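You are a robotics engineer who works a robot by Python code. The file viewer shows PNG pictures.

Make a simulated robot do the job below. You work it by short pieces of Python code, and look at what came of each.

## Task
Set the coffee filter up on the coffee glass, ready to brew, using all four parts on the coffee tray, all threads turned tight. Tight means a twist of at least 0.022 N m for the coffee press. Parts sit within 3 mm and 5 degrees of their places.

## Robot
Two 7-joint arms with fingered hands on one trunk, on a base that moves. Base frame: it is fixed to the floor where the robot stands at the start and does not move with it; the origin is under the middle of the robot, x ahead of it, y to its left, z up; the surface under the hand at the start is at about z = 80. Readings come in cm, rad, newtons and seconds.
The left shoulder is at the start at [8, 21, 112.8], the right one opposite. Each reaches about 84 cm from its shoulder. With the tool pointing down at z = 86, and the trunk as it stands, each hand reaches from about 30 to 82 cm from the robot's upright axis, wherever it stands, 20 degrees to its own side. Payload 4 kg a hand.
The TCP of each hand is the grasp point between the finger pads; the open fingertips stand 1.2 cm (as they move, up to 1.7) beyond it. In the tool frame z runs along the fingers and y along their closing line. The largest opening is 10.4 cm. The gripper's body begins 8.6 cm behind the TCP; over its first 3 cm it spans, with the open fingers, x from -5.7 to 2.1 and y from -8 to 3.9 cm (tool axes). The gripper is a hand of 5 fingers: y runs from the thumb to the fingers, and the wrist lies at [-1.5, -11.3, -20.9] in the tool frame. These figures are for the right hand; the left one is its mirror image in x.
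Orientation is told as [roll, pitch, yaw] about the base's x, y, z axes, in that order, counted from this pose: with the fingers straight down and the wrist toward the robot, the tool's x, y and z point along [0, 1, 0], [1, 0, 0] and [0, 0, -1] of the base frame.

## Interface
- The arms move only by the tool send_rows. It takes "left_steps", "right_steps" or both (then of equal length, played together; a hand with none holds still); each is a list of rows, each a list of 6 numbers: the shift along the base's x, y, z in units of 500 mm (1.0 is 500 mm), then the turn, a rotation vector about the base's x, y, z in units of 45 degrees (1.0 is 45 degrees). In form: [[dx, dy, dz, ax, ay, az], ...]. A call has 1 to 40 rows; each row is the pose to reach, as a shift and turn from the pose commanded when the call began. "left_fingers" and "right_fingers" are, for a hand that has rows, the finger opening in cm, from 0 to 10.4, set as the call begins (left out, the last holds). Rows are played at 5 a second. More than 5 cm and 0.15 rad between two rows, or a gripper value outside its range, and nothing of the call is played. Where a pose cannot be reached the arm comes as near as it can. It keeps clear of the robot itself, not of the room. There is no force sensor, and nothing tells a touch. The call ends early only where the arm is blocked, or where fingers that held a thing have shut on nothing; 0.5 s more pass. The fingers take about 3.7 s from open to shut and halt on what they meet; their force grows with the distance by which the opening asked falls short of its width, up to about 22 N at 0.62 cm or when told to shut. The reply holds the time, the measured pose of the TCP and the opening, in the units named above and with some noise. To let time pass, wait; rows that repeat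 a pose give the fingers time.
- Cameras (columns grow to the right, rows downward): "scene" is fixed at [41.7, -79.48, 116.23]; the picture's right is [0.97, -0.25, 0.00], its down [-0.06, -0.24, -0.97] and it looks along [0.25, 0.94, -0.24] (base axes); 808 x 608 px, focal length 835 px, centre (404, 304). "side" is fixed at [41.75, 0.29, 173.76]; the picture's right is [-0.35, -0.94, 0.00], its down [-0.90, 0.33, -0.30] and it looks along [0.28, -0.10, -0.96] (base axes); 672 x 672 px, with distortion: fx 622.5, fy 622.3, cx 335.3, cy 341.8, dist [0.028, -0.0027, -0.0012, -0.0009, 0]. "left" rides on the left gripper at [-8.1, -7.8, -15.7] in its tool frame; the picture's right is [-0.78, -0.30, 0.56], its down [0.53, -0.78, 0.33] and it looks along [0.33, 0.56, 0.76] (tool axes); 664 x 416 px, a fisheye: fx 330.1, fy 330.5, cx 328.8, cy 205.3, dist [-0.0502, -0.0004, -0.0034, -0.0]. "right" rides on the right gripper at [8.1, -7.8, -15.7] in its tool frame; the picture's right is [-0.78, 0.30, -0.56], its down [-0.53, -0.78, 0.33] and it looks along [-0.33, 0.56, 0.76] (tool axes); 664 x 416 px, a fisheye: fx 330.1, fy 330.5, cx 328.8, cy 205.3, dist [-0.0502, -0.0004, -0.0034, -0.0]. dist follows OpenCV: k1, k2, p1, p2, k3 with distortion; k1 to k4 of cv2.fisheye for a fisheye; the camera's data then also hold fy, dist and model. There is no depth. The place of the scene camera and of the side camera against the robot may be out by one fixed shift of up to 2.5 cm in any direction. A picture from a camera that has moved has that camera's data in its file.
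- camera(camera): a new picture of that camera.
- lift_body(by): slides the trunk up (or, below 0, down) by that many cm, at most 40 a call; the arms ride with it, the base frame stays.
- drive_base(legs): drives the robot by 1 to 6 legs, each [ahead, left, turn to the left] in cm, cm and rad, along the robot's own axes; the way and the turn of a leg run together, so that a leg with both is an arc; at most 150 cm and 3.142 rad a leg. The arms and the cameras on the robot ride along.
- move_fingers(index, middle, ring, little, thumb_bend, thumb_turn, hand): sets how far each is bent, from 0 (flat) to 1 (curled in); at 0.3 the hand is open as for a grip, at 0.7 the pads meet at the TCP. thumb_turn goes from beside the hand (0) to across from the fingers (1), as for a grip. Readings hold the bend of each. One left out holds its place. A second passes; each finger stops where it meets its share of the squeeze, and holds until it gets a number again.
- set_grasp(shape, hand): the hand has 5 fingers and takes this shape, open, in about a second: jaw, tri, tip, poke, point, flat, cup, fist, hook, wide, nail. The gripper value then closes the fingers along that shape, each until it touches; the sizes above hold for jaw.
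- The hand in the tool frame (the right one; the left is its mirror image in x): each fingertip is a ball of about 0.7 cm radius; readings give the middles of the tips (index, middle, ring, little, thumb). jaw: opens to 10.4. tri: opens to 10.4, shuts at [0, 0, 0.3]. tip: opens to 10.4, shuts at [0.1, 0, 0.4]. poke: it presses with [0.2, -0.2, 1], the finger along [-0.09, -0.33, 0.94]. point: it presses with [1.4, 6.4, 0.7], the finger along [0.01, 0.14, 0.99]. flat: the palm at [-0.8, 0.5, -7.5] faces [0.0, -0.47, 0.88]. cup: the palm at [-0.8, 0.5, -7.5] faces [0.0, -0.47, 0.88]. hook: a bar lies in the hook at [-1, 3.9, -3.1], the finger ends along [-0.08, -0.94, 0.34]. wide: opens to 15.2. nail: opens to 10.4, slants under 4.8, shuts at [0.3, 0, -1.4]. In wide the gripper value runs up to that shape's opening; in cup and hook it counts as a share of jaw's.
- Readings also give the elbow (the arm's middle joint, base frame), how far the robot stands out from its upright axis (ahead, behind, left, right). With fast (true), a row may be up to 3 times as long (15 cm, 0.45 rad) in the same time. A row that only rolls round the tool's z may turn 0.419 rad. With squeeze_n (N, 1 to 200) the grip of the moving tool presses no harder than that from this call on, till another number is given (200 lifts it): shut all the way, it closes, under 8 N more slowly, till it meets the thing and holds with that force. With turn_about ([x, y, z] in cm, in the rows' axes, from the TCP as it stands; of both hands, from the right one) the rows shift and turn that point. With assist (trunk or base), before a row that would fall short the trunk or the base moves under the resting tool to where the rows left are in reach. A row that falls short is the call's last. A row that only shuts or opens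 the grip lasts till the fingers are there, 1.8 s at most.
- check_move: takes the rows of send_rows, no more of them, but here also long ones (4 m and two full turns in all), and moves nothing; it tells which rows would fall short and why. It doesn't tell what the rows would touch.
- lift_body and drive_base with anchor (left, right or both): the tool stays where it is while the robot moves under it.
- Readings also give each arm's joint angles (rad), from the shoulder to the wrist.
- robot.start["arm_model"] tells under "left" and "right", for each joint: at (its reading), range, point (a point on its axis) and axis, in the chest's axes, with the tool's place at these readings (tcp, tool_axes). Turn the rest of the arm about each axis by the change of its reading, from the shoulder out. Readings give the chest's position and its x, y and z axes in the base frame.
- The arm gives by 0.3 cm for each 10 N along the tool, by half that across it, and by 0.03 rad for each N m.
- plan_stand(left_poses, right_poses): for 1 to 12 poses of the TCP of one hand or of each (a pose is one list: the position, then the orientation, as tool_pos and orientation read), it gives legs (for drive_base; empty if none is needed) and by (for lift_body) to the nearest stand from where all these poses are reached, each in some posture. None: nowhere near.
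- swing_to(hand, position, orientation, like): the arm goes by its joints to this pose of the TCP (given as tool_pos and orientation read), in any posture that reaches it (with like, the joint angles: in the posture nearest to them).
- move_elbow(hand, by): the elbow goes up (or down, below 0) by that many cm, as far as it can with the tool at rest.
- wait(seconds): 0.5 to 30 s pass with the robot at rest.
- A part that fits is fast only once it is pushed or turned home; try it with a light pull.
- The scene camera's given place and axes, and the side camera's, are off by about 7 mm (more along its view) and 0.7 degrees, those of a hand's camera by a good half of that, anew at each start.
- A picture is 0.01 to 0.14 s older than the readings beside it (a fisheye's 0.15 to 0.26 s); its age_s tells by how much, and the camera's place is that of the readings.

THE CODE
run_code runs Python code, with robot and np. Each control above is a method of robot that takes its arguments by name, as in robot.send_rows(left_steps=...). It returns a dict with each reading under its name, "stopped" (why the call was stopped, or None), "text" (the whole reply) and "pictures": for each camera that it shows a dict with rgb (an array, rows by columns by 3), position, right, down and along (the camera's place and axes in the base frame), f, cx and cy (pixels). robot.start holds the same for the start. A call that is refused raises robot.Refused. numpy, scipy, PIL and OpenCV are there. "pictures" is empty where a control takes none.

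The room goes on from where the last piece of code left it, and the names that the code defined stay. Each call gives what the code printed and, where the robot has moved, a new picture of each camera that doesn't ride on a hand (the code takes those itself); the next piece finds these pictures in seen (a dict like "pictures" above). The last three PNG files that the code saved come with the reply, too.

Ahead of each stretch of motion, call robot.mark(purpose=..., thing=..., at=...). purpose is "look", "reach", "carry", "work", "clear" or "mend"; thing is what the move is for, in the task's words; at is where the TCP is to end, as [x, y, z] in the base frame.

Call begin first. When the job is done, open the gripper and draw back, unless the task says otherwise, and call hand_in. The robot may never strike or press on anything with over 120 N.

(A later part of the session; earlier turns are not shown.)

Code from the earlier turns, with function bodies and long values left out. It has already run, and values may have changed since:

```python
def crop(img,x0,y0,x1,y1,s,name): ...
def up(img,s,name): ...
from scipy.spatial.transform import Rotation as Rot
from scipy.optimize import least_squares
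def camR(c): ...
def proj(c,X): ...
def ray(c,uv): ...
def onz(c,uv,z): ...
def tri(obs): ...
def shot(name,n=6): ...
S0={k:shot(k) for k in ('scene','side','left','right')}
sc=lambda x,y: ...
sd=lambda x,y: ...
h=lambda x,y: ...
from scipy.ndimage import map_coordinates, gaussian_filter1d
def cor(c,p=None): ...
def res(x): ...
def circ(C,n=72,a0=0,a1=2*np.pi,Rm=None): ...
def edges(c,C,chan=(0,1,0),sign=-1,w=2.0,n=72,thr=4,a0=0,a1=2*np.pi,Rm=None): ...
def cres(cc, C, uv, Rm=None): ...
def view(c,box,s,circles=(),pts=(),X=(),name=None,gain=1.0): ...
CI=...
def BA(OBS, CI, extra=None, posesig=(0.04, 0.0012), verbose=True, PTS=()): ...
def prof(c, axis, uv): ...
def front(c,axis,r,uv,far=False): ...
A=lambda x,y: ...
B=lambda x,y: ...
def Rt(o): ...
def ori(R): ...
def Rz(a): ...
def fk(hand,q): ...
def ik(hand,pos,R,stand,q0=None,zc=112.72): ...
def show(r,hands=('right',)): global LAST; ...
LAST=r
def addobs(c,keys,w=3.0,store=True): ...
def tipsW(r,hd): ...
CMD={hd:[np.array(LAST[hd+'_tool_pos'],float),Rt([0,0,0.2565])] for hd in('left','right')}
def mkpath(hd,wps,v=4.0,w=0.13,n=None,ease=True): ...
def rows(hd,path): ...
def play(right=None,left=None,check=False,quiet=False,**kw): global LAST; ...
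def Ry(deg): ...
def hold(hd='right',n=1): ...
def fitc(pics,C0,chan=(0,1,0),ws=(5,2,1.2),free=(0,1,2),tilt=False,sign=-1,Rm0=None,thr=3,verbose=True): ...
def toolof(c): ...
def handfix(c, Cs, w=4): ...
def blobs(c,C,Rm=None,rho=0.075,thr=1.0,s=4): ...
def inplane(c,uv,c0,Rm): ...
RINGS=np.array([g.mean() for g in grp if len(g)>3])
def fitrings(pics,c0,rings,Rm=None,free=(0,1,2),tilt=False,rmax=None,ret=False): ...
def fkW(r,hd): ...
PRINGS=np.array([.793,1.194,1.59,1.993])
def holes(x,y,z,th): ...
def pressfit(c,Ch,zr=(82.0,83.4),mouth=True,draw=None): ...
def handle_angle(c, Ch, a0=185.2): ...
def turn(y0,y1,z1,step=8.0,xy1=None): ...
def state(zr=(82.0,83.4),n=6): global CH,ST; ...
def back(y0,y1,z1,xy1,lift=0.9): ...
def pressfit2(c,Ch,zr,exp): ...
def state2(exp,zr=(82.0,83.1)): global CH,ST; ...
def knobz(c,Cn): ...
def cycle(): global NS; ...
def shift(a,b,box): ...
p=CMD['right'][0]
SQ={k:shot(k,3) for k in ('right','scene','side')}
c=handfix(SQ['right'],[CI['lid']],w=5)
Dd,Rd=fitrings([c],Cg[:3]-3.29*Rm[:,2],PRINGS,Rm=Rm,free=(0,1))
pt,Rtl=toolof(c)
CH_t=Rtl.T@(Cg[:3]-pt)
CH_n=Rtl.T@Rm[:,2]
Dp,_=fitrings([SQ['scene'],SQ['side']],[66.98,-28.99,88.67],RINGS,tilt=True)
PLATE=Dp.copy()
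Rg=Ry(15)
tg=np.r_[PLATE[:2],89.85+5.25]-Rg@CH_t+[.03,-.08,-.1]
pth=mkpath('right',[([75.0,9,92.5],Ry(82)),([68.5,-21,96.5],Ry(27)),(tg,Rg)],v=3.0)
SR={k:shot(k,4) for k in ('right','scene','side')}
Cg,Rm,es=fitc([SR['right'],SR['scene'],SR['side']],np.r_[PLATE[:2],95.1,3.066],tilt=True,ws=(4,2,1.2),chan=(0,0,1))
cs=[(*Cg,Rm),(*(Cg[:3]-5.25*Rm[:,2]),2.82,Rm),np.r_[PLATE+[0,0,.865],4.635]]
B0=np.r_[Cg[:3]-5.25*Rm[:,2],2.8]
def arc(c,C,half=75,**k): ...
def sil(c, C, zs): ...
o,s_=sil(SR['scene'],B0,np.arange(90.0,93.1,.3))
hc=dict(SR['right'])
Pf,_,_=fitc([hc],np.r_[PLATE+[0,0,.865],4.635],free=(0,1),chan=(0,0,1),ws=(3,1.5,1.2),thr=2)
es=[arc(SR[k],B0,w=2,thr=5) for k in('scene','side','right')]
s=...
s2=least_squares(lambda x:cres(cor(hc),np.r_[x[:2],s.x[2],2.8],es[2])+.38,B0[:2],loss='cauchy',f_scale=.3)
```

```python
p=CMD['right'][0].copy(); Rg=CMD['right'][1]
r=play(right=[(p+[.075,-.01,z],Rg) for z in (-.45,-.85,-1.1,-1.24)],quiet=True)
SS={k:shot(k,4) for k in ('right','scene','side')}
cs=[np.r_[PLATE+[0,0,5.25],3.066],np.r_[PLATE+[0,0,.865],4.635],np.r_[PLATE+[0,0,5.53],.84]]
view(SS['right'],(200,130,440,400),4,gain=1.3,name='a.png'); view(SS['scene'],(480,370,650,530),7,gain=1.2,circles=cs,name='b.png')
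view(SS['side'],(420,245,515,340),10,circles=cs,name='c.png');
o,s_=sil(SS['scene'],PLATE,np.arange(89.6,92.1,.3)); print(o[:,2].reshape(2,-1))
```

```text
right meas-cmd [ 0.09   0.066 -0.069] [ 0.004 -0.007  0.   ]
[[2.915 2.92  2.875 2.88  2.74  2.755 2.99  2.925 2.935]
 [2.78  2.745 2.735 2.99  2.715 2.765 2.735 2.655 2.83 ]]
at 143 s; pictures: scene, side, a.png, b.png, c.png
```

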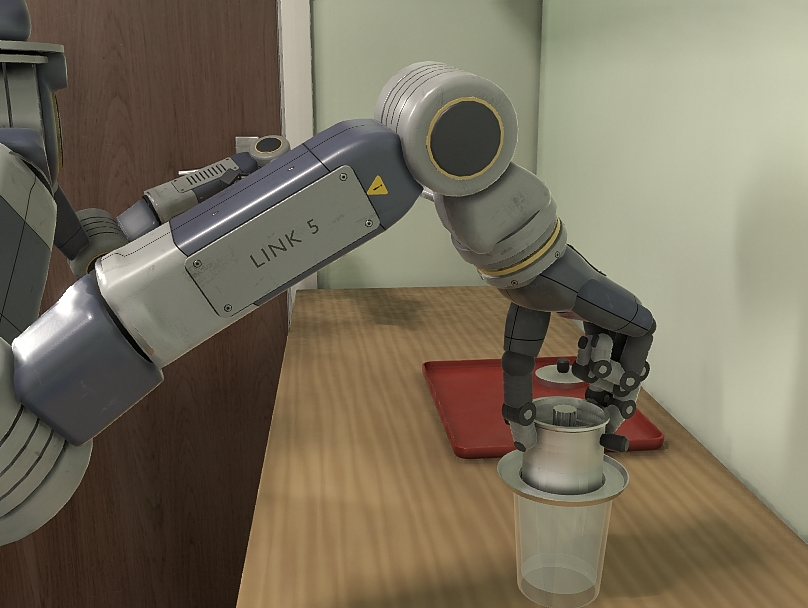

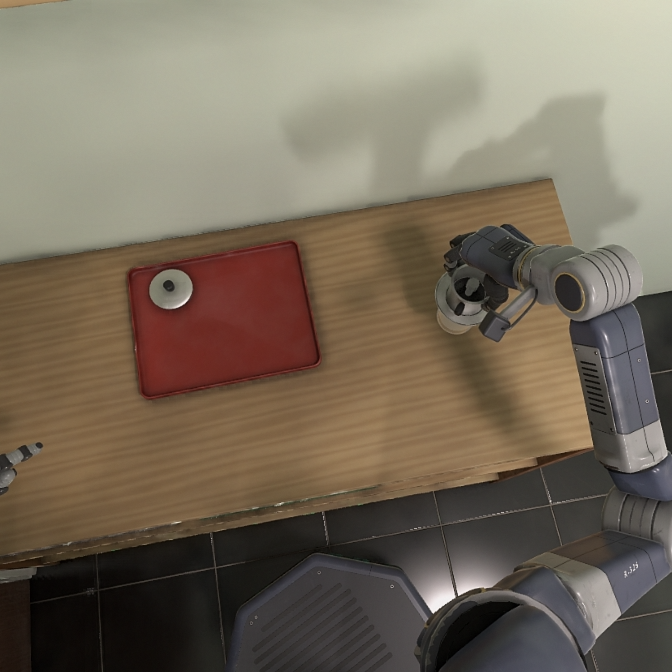

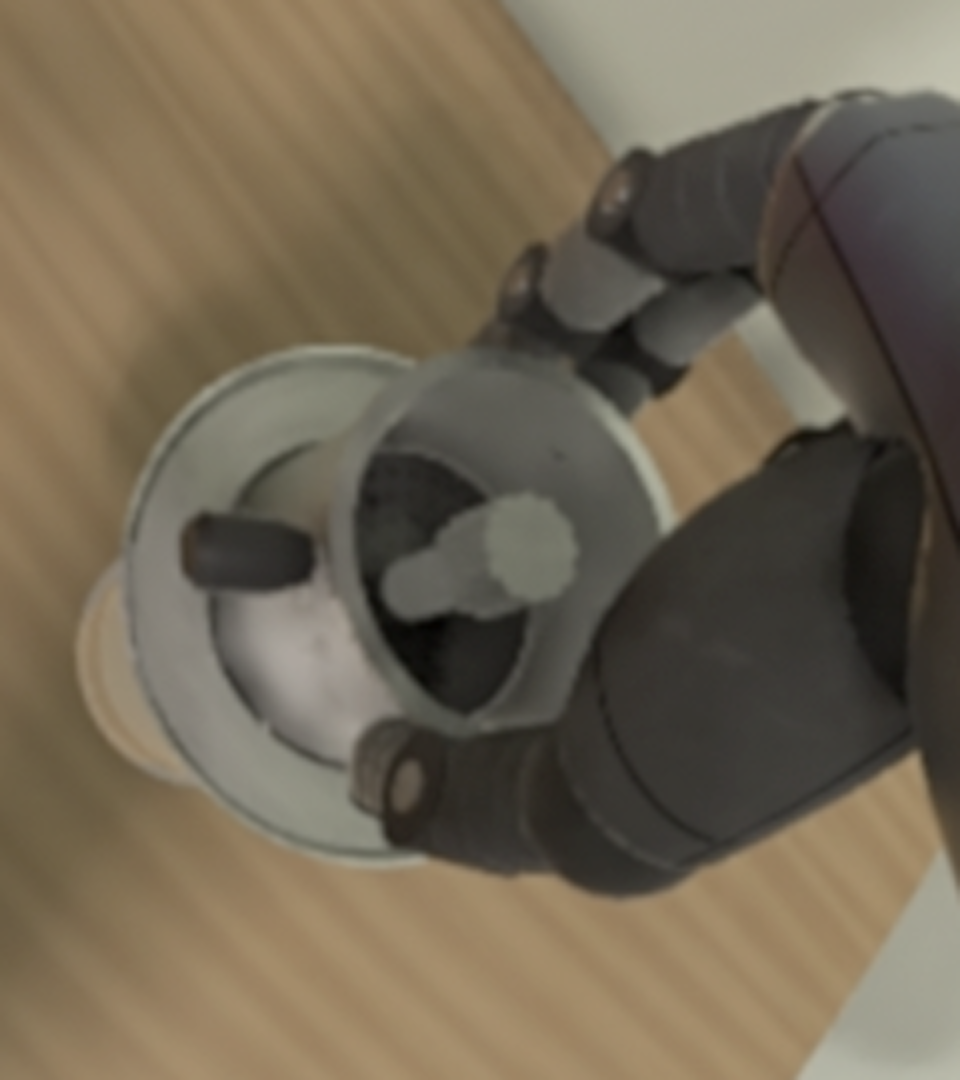

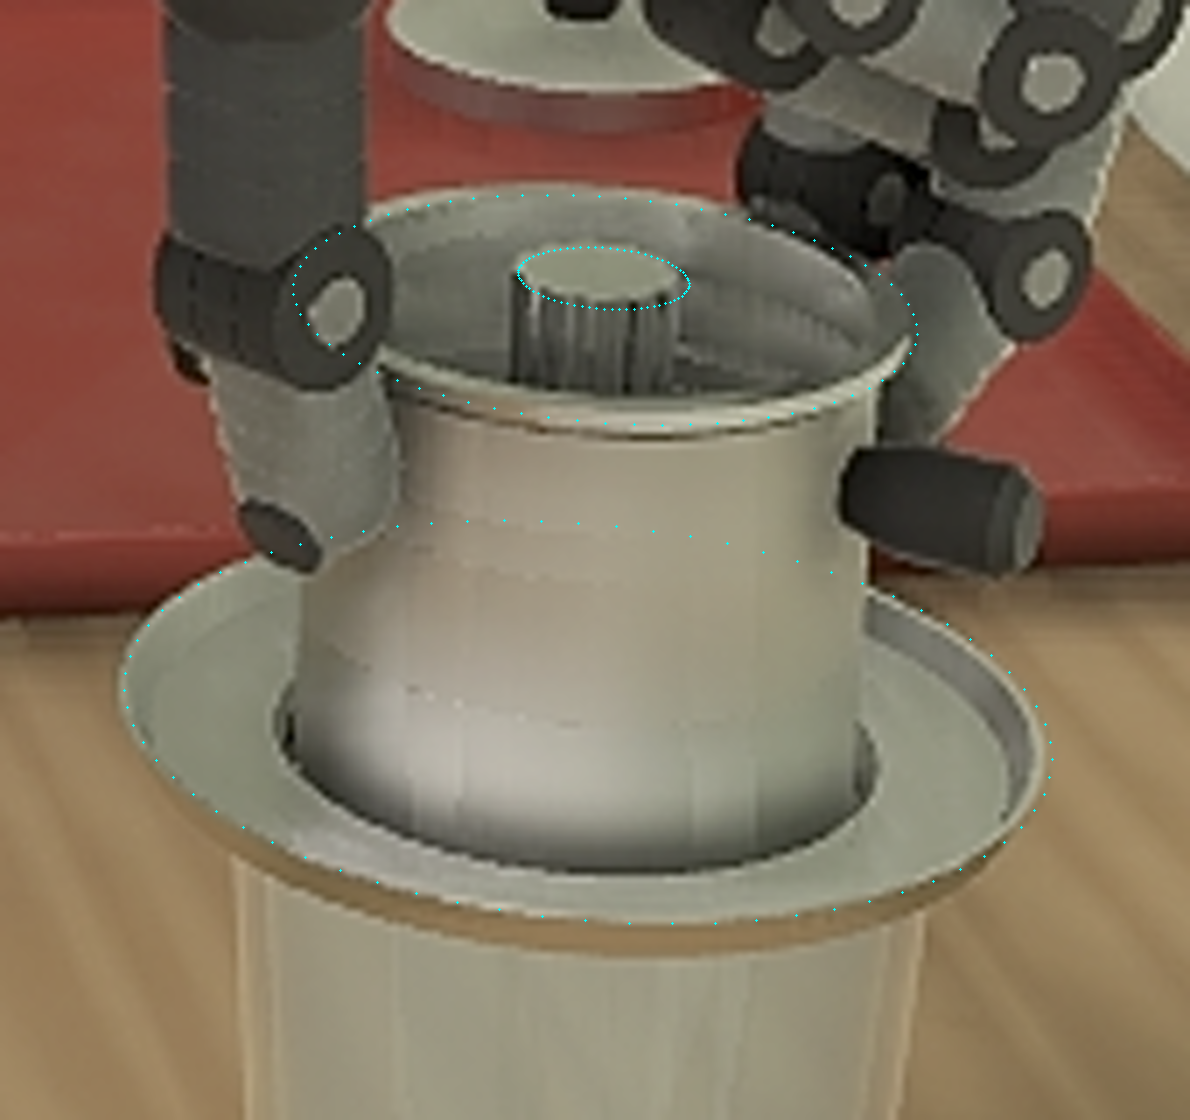

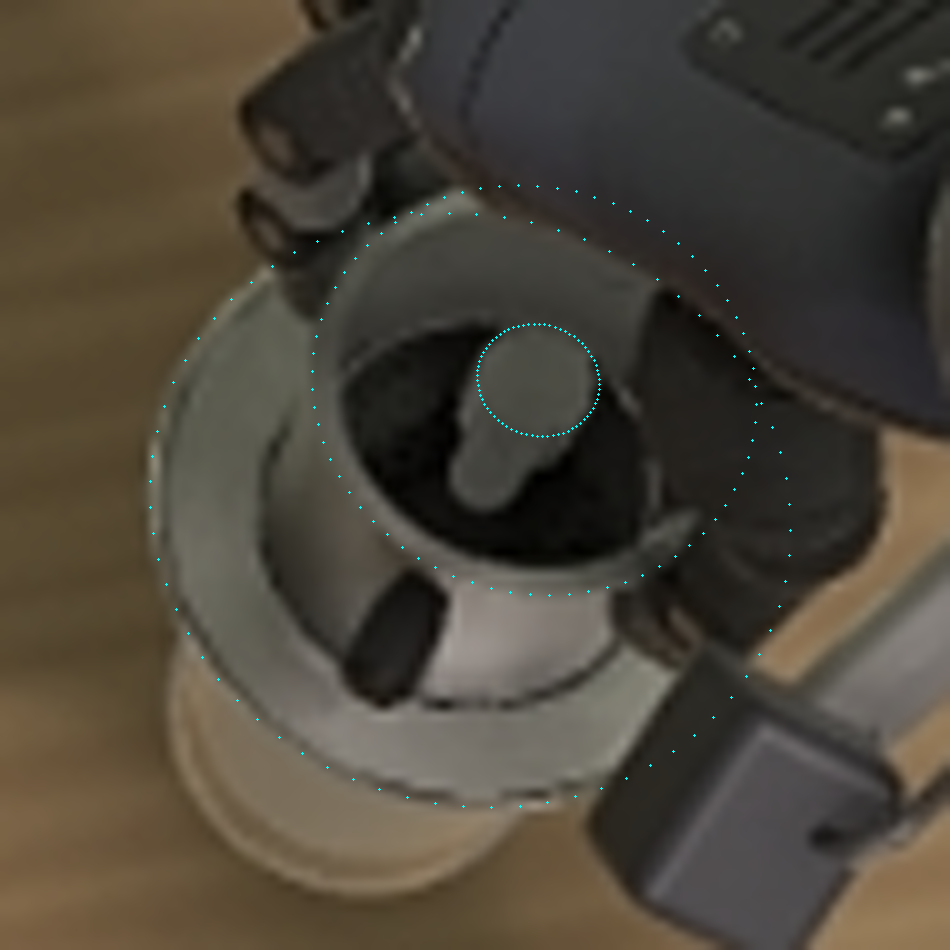

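```python
robot.mark(purpose='clear',thing='filter chamber on the plate',at=[67.3,-28.3,97.3])
p=CMD['right'][0].copy(); Rg=CMD['right'][1]
r=play(right=[(p,Rg),(p+[0,0,.8],Rg),(p+[0,0,2.6],Rg),(p+[.2,.7,4.4],Rg)],right_fingers=7.6,quiet=True)
SU={k:shot(k,3) for k in ('right','scene','side')}
LD=CI['lid'].copy()
print('lid',[prof(S0['scene'],LD,B(*p_)) for p_ in [(383,192),(540,192),(385,300),(530,300)]],'knob base',front(S0['scene'],LD,.65,B(460,338)))
robot.mark(purpose='reach',thing='filter lid',at=[LD[0],LD[1],82.85])
Rl=Ry(30); tg=np.r_[LD[:2],84.6]-Rl@np.array([0,.12,0])+[.05,0,0]
pth=mkpath('right',[([72,-18,97.5],Ry(19)),([85,8.3,90],Ry(28)),(tg,Rl)],v=4.0)
r=play(right=pth,right_fingers=2.8)
SV={k:shot(k,4) for k in ('right','scene','side')}
c=handfix(SV['right'],[LD],w=6); print('TCP-cmd',toolof(c)[0]-CMD['right'][0])
Cg,Rm,es=fitc([SV['scene'],SV['side']],np.r_[PLATE[:2],93.92,3.066],tilt=True,ws=(3,2,1.2),chan=(0,0,1))
Pg,Rp,es=fitc([SV['scene'],SV['side']],np.r_[PLATE+[0,0,.865],4.635],tilt=True,ws=(2,1.2),chan=(0,0,1))
fitc([SQ['scene'],SQ['side']],np.r_[PLATE+[0,0,.865],4.635],tilt=True,ws=(2,1.2),chan=(0,0,1))
view(c,(200,130,440,400),4,gain=1.3,name='a.png'); view(SV['scene'],(480,320,650,608),4,gain=1.2,circles=[(*Cg,Rm),(*Pg,Rp)],name='b.png')
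view(SV['side'],(420,245,515,340),10,circles=[(*Cg,Rm),(*Pg,Rp)],name='c.png');
```

```text
right meas-cmd [-0.01   0.056 -0.149] [ 0.003 -0.006  0.   ]
lid [array([ 0.788, 82.963]), array([ 0.819, 83.065]), array([ 0.716, 81.778]), array([ 0.772, 81.876])] knob base 81.62790515792864
t 148.7 stopped None chest [14.47, 10.1, 112.86]
  right [86.59, 12.07, 84.57] [0.002, -0.006, 0.522] gap 2.91 tri bend [0.59, 0.6, 0.95, 0.96, 0.58, 1.0]
   tips [[0.94, 2.08, 0.43], [-0.83, 2.15, 0.43], [-2.46, -0.66, -5.55], [-3.56, -0.8, -6.16], [-0.02, -2.17, 0.27]]
   q [0.421, 1.248, -1.206, 0.902, 0.993, -0.991, 0.168] elbow [54.77, -15.06, 102.96]
  extra {"right joints allow a turn about the tool's z of": [1.396, -0.873]}
   right meas-cmd [-0.208  0.056 -0.03 ] [ 0.005 -0.004 -0.002]
handfix [-0.078  0.078 -0.154] -> TCP [86.642 12.157 84.606]
TCP-cmd [-0.156  0.142  0.006]
['scene', 'side'] [ 66.972 -28.944  93.947   3.066] tilt deg [ 1.523 -0.834] n [102, 105] med 0.21
['scene', 'side'] [ 66.935 -28.945  89.519   4.635] tilt deg [-0.319 -0.089] n [94, 96] med 0.14
['scene', 'side'] [ 66.958 -28.999  89.521   4.635] tilt deg [-0.403 -0.021] n [118, 116] med 0.17
at 149 s; pictures: scene, side, a.png, b.png, c.png
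```

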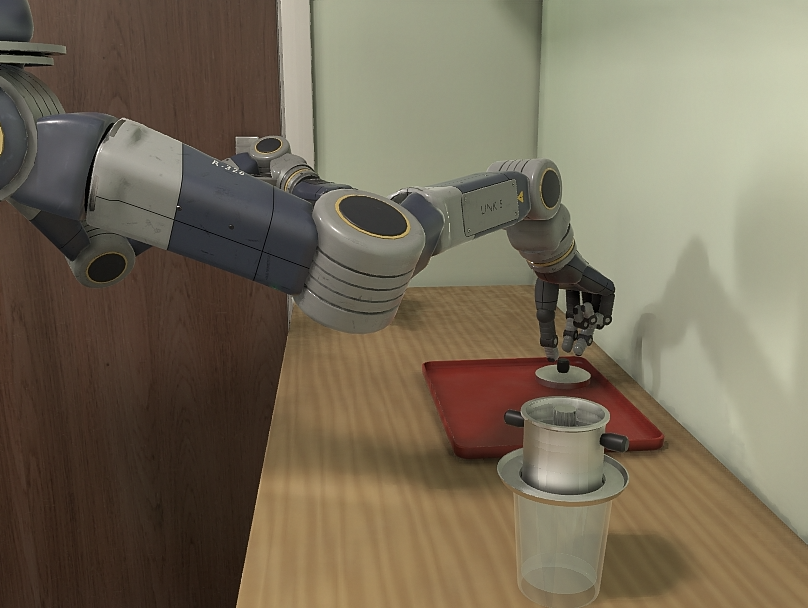

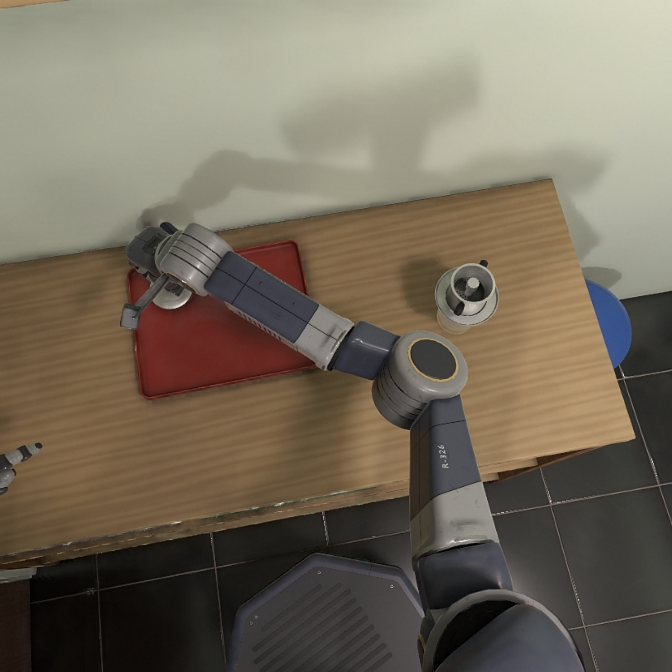

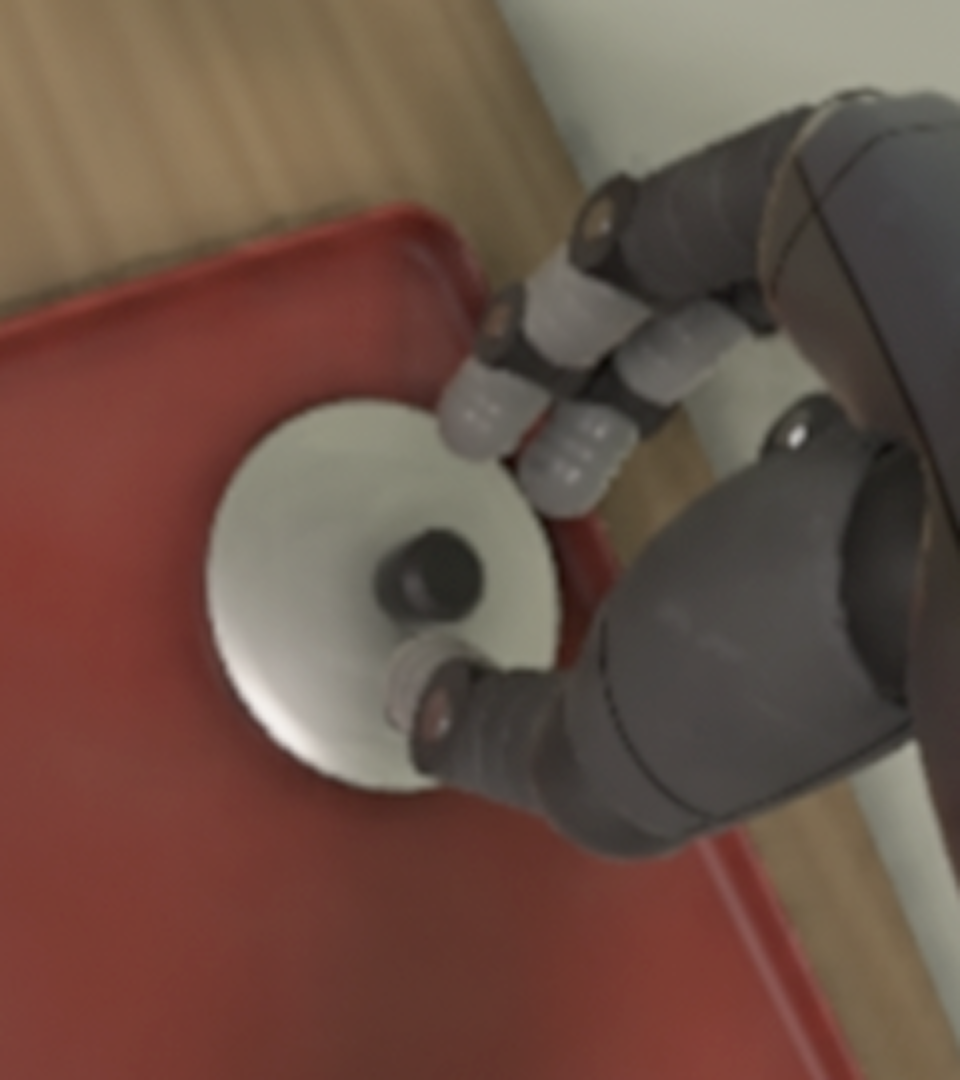

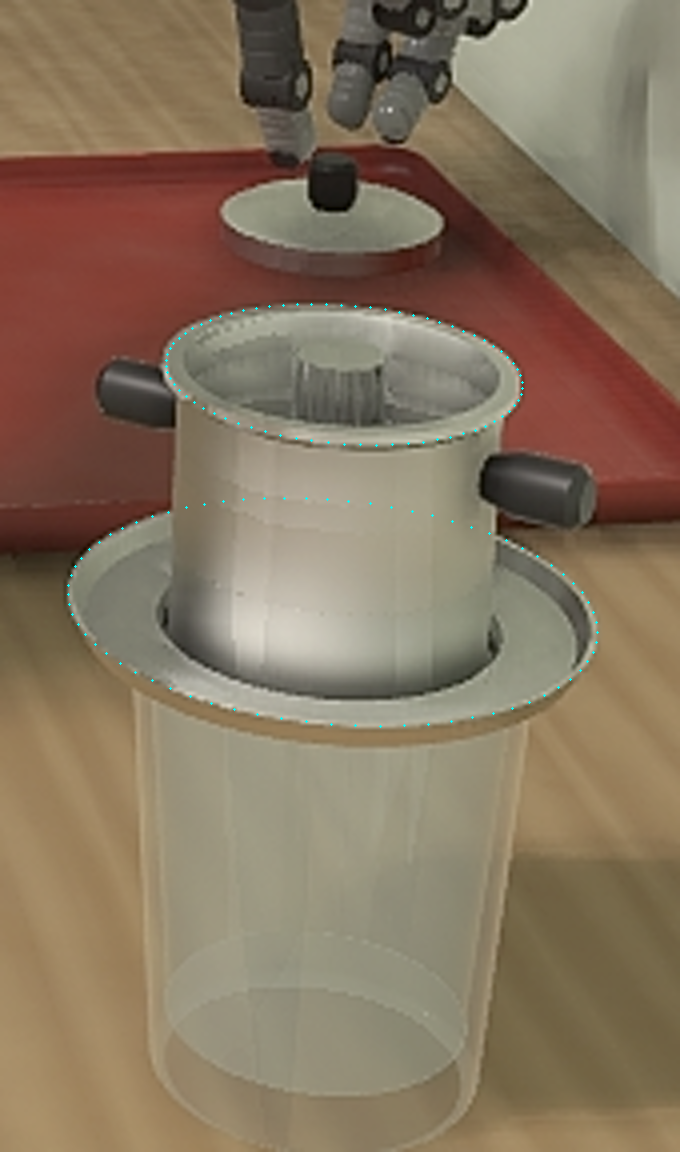

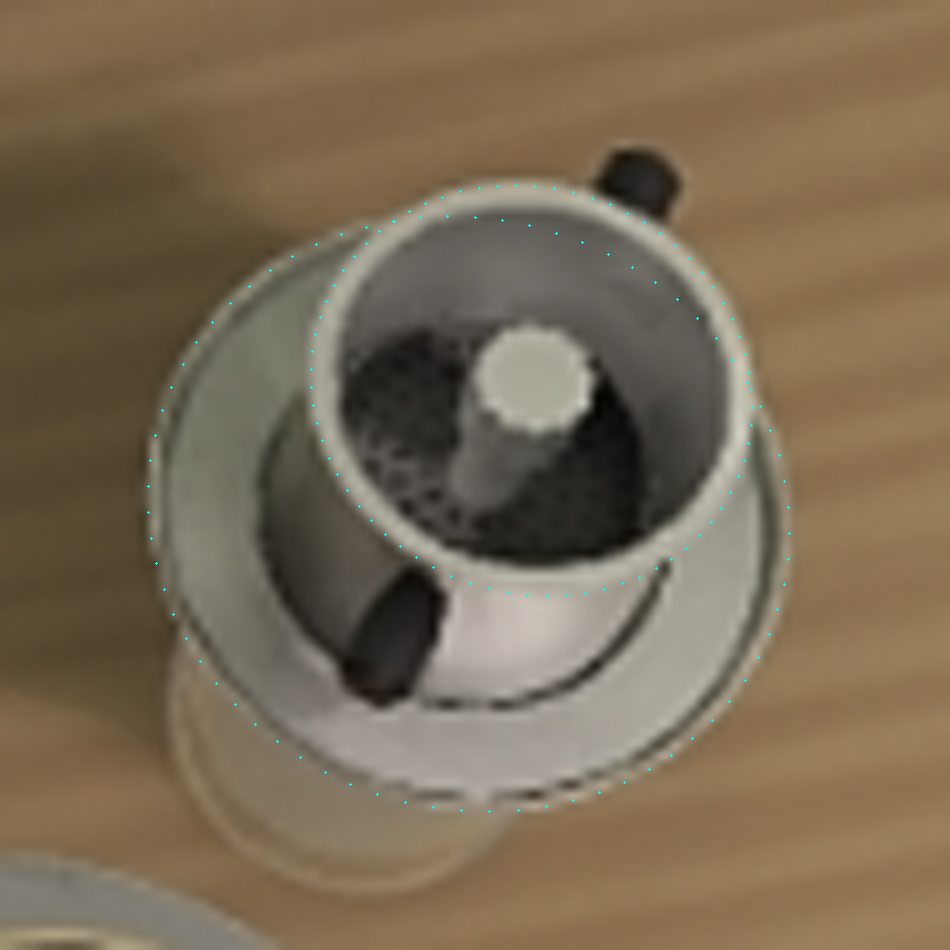

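```python
CHG=np.r_[(Cg[:2]+Pg[:2])/2+[.01,0],93.94,3.066]
r=play(right=[(np.array([86.91,11.91,z]),Rl) for z in (83.7,83.05,82.84)],quiet=True)
r=play(right=hold(),right_fingers=0.6,squeeze_n=5)
SW={k:shot(k,3) for k in ('right','scene','side')}
Lg,Rm,_=fitc([SW['right'],SW['scene']],LD,tilt=True,ws=(4,2,1.2))
view(SW['right'],(220,170,420,370),4,gain=1.3,name='a.png')
if np.degrees(np.arccos(Rm[2,2]))<5 and LAST['right_finger_gap']>0.7:
    robot.mark(purpose='carry',thing='filter lid onto the chamber',at=[66.9,-29.0,95.6])
    p=CMD['right'][0]
    r=play(right=[(p+[0,0,z],Rl) for z in (0.3,1.0,1.8,2.3)])
    SX={k:shot(k,3) for k in ('right','scene','side')}
    Lg,Rm,_=fitc([SX['right'],SX['scene']],Lg+[0,0,2.3,0],tilt=True,ws=(4,2,1.2))
    Lh,Rh,_=fitc([SX['right']],Lg,free=(0,1),Rm0=Rm,ws=(2,1.2))
    pt,Rtl=toolof(SX['right']); LD_t=Rtl.T@(Lh[:3]-pt); LD_n=Rtl.T@Rm[:,2]; print(LD_t,LD_n)
    view(SX['right'],(220,170,420,370),4,gain=1.3,circles=[(*Lh,Rm)],name='b.png'); view(SX['scene'],(520,300,620,390),9,gain=1.3,circles=[(*Lg,Rm)],name='c.png')
```

```text
right meas-cmd [ 0.12  0.1  -0.05] [ 0.006 -0.003 -0.002]
t 151.1 stopped None chest [14.47, 10.1, 112.86]
  right [87.03, 12.01, 82.82] [0.004, -0.006, 0.522] gap 0.99 tri bend [0.66, 0.67, 0.98, 0.99, 0.65, 1.0]
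   tips [[0.82, 1.14, 0.41], [-0.74, 1.12, 0.36], [-2.47, -0.66, -5.88], [-3.59, -0.72, -6.56], [0.04, -1.29, 0.27]]
   q [0.412, 1.218, -1.208, 0.874, 0.983, -0.955, 0.15] elbow [54.58, -14.61, 101.81]
  extra {"right joints allow a turn about the tool's z of": [1.396, -0.698]}
   right meas-cmd [ 0.12  0.1  -0.02] [ 0.006 -0.003 -0.002]
['right', 'scene'] [87.095 12.156 81.321  3.403] tilt deg [0.146 0.211] n [83, 106] med 0.19
t 152.3 stopped None chest [14.47, 10.09, 112.86]
  right [87.06, 11.93, 85.05] [0.004, -0.006, 0.52] gap 0.89 tri bend [0.66, 0.68, 1.0, 1.0, 0.66, 1.0]
   tips [[0.94, 1.21, 0.36], [-0.75, 1.01, 0.42], [-2.49, -0.63, -6.15], [-3.69, -0.68, -6.78], [0.04, -1.29, 0.27]]
   q [0.415, 1.253, -1.187, 0.894, 0.991, -1.004, 0.155] elbow [54.86, -14.45, 102.67]
  extra {"right joints allow a turn about the tool's z of": [1.396, -0.873]}
   right meas-cmd [ 0.15  0.02 -0.09] [ 0.006 -0.003 -0.004]
['right', 'scene'] [87.113 12.209 83.612  3.403] tilt deg [ 0.987 -1.223] n [80, 78] med 0.29
['right'] [87.12  12.207 83.612  3.403] tilt deg [0. 0.] n [79] med 0.24
[0.008 0.213 1.651] [-0.   -0.02 -1.  ]
at 152 s; pictures: scene, side, a.png, b.png, c.png
```

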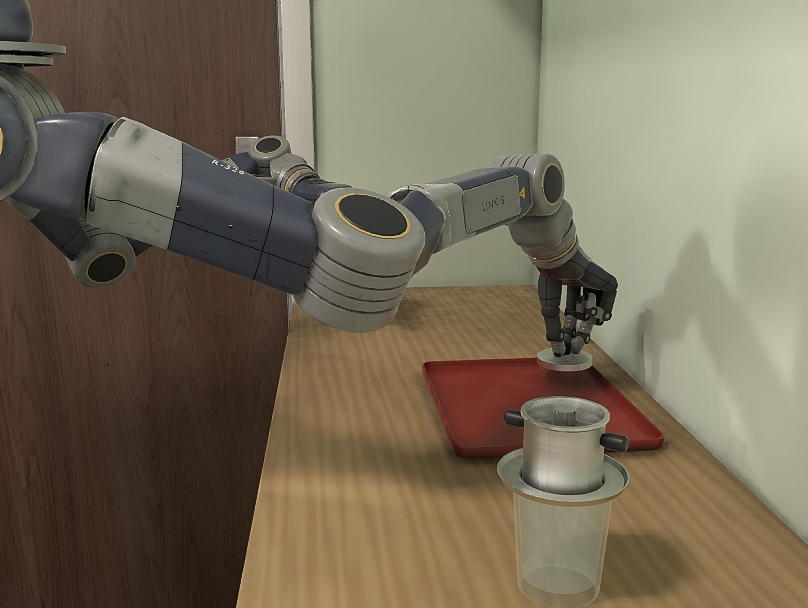

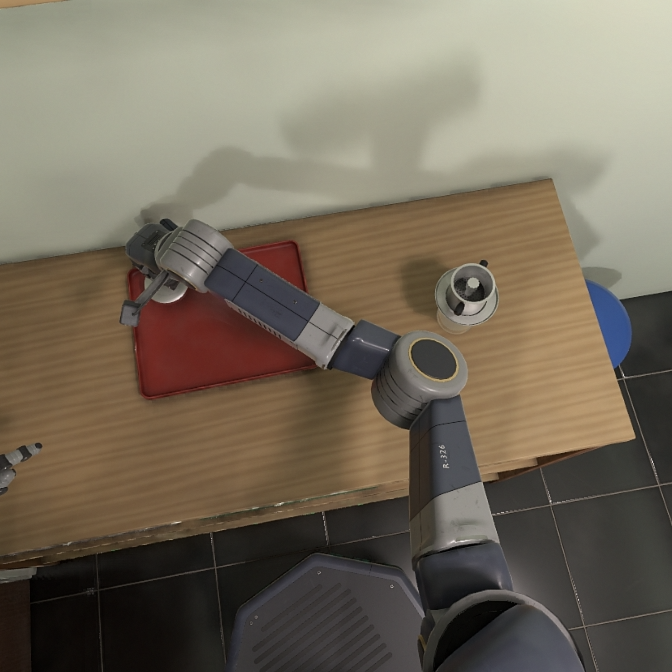

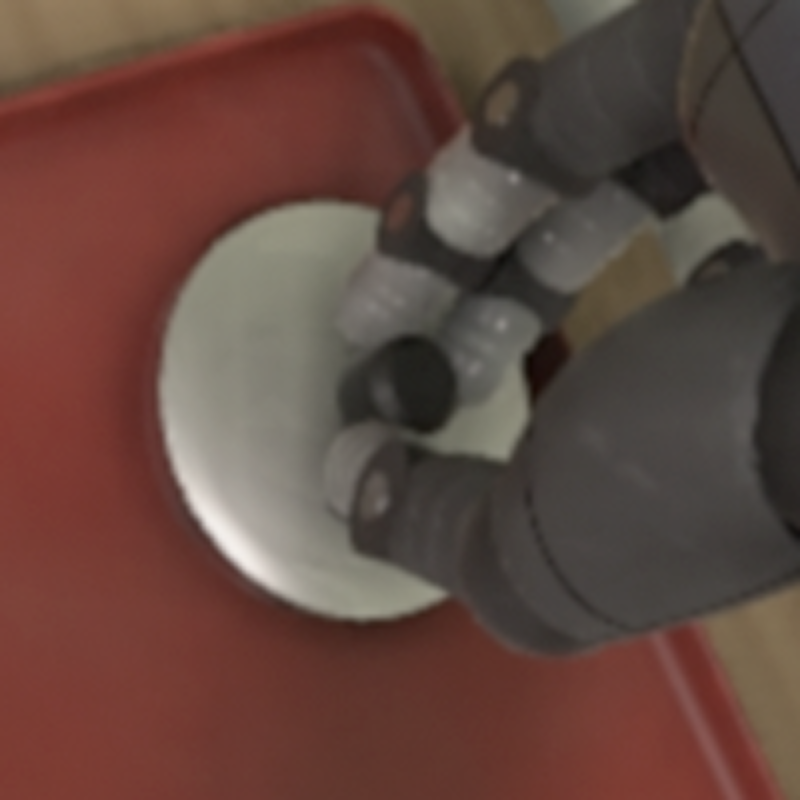

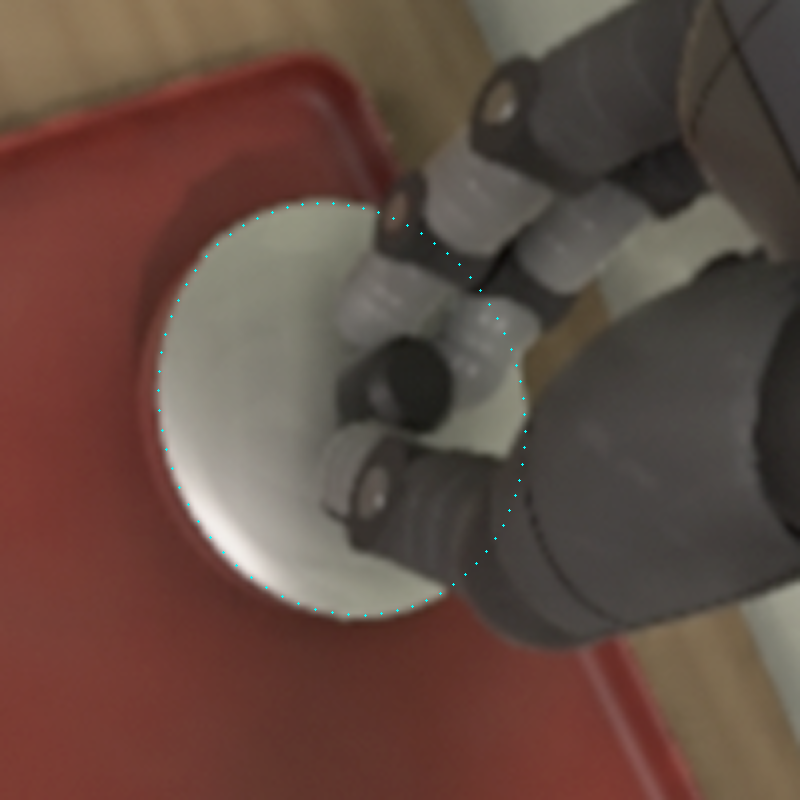

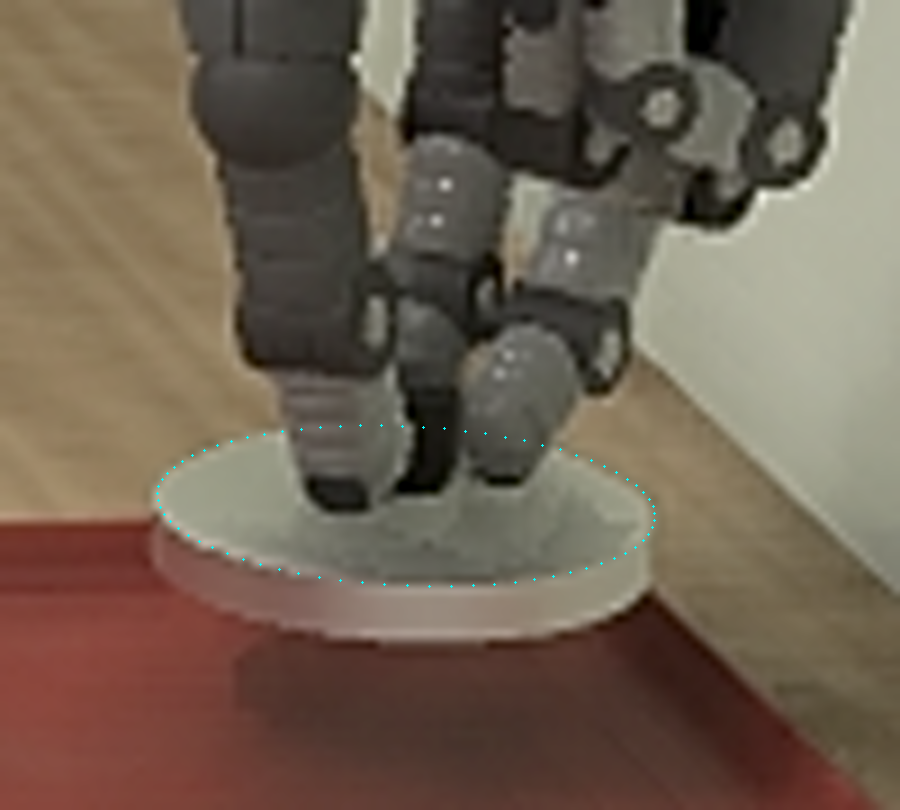

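```python
Rg=Rot.from_rotvec([-.008,.012,0]).as_matrix()@Ry(15)
tg=np.r_[CHG[:2],95.45]-Rg@np.array([0,.2,1.58])+[.05,-.05,-.08]
pth=mkpath('right',[([83.5,6,93.0],Ry(27)),([70,-21.5,98.8],Ry(18)),(tg,Rg)],v=3.4)
r=play(right=pth)
SY={k:shot(k,4) for k in ('right','scene','side')}
Lg,Rm,es=fitc([SY['scene'],SY['side']],np.r_[CHG[:2],95.45,3.403],tilt=True,ws=(4,2,1.2),chan=(0,0,1))
cs=[(*Lg,Rm),(*(Lg[:3]-.72*Rm[:,2]),3.43,Rm)]
view(SY['right'],(200,130,440,400),4,gain=1.3,circles=cs,name='a.png'); view(SY['scene'],(490,335,650,475),8,gain=1.2,circles=cs,pts=es[:1],name='b.png')
view(SY['side'],(420,245,515,340),10,circles=cs,pts=es[1:],name='c.png');
```

```text
t 156.5 stopped None chest [14.38, 9.87, 112.89]
  right [66.95, -29.06, 96.78] [-0.007, 0.009, 0.263] gap 0.75 tri bend [0.66, 0.68, 1.0, 1.0, 0.67, 1.0]
   tips [[0.94, 1.21, 0.36], [-0.91, 1.01, 0.37], [-2.49, -0.63, -6.15], [-3.59, -0.68, -6.86], [0.04, -1.29, 0.27]]
   q [1.611, 1.208, -0.974, 1.613, 1.302, -1.518, -0.206] elbow [31.62, -35.78, 101.14]
  extra {"right joints allow a turn about the tool's z of": [2.094, -1.745]}
   right meas-cmd [ 0.111 -0.027 -0.173] [-0.001 -0.005  0.001]
['scene', 'side'] [ 66.925 -28.864  95.512   3.403] tilt deg [1.104 0.06 ] n [89, 87] med 0.23
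at 157 s; pictures: scene, side, a.png, b.png, c.png
```

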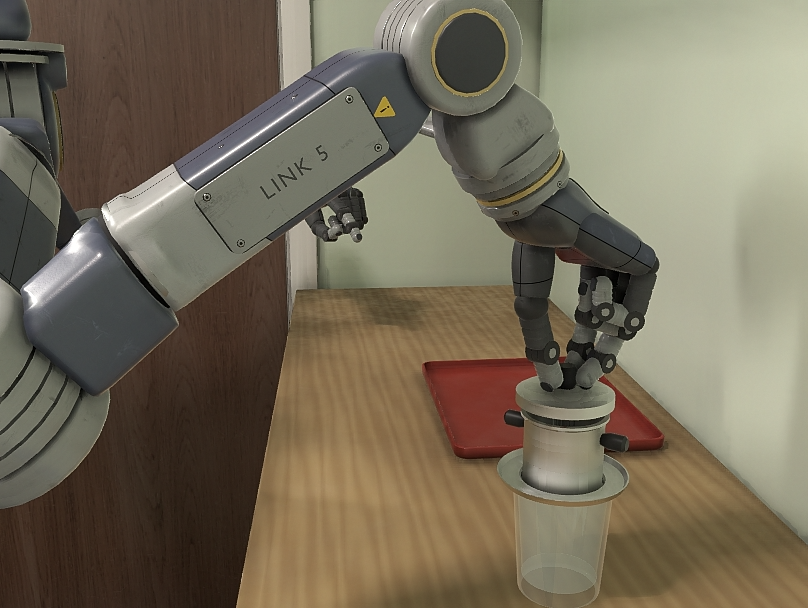

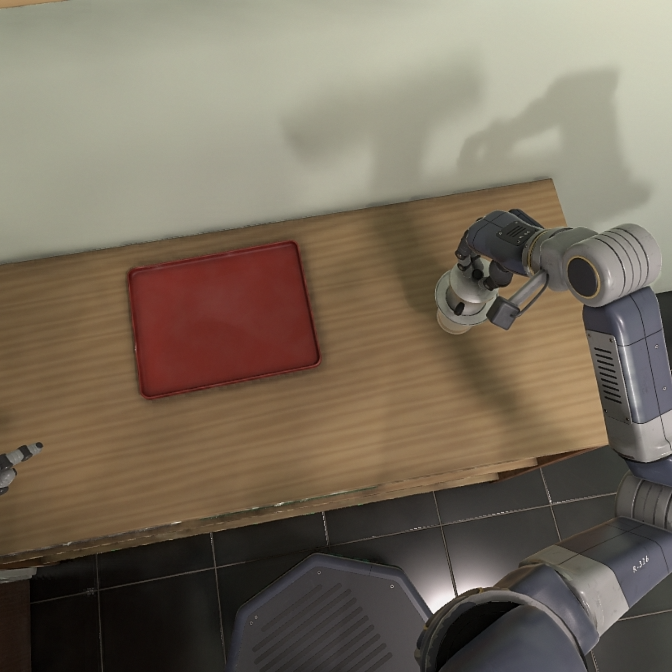

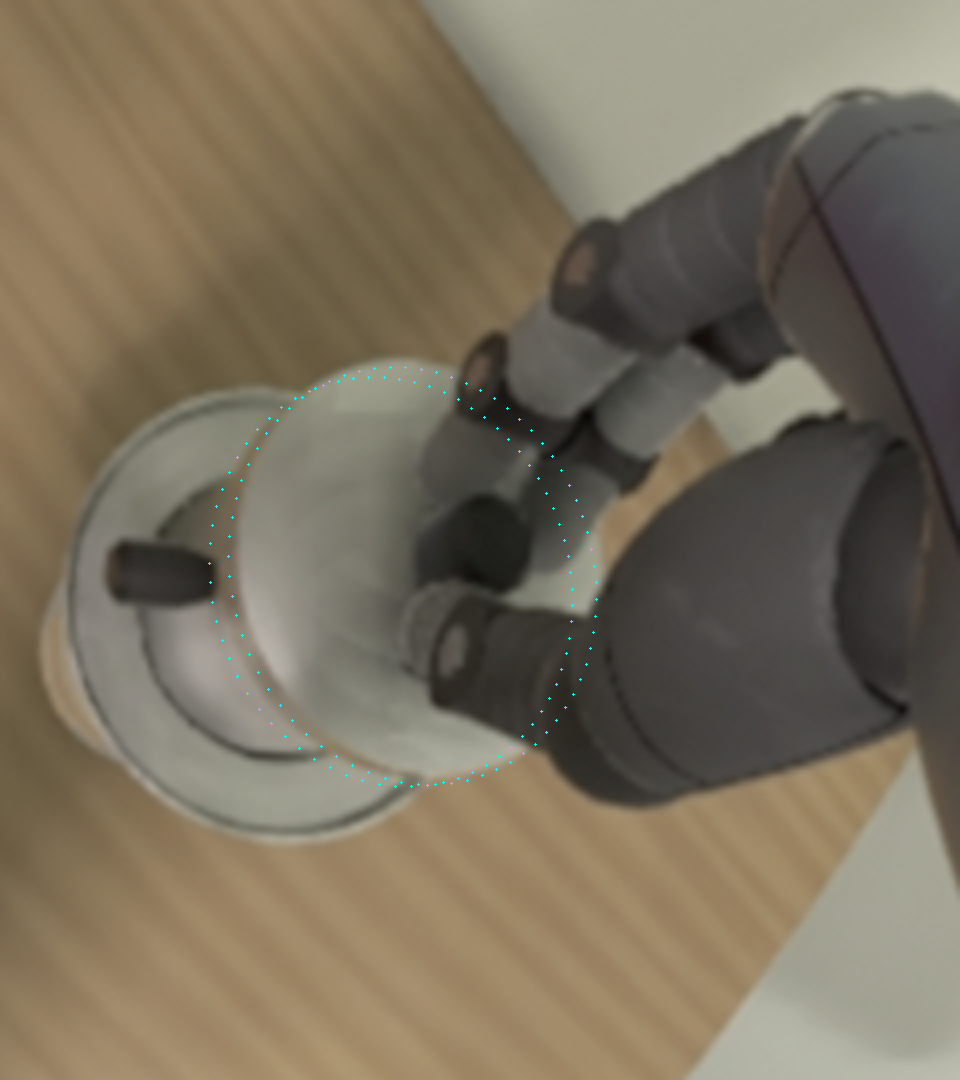

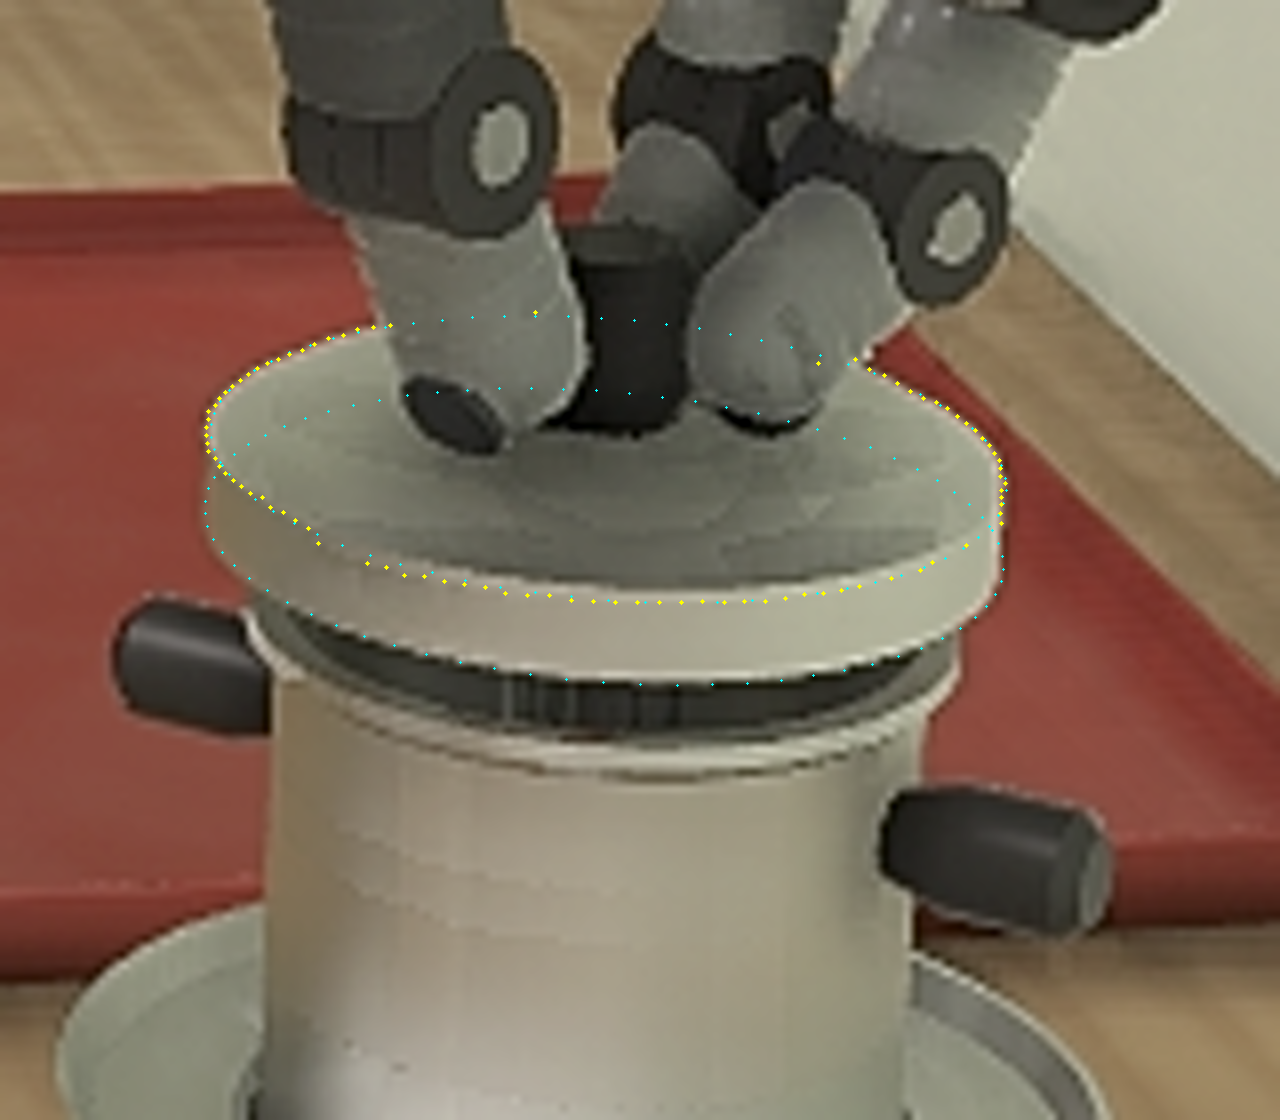

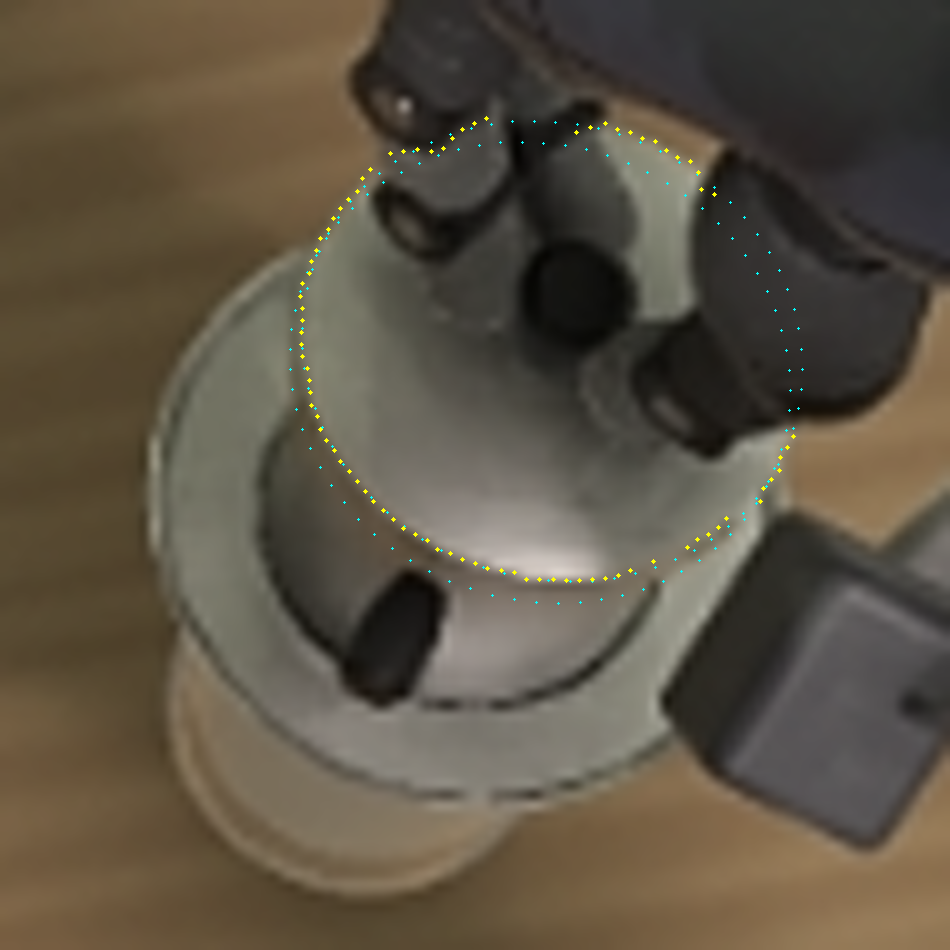

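```python
p=CMD['right'][0].copy(); Rg=CMD['right'][1]
r=play(right=[(p+[.045,-.08,z],Rg) for z in (-.5,-1.0,-1.3,-1.42)],quiet=True)
SZ={k:shot(k,4) for k in ('right','scene','side')}
Lz,Rm,es=fitc([SZ['scene'],SZ['side']],np.r_[CHG[:2],94.1,3.403],tilt=True,ws=(4,2,1.2),chan=(0,0,1))
cs=[(*Lz,Rm),(*(Lz[:3]-.72*Rm[:,2]),3.43,Rm),(*Pg,Rp)]
view(SZ['scene'],(490,355,650,515),7,gain=1.2,circles=cs,name='b.png')
view(SZ['right'],(200,130,440,400),3,gain=1.3,name='a.png');
print(shift(SY['right'],SZ['right'],(300,245,340,280)))
```

```text
right meas-cmd [0.026 0.063 0.287] [-0.004 -0.007  0.001]
['scene', 'side'] [ 66.998 -28.83   94.396   3.403] tilt deg [ 1.146 -0.285] n [91, 87] med 0.23
(array([ 0.5 , -0.36], dtype=float32), 0.96)
at 158 s; pictures: scene, side, b.png, a.png
```

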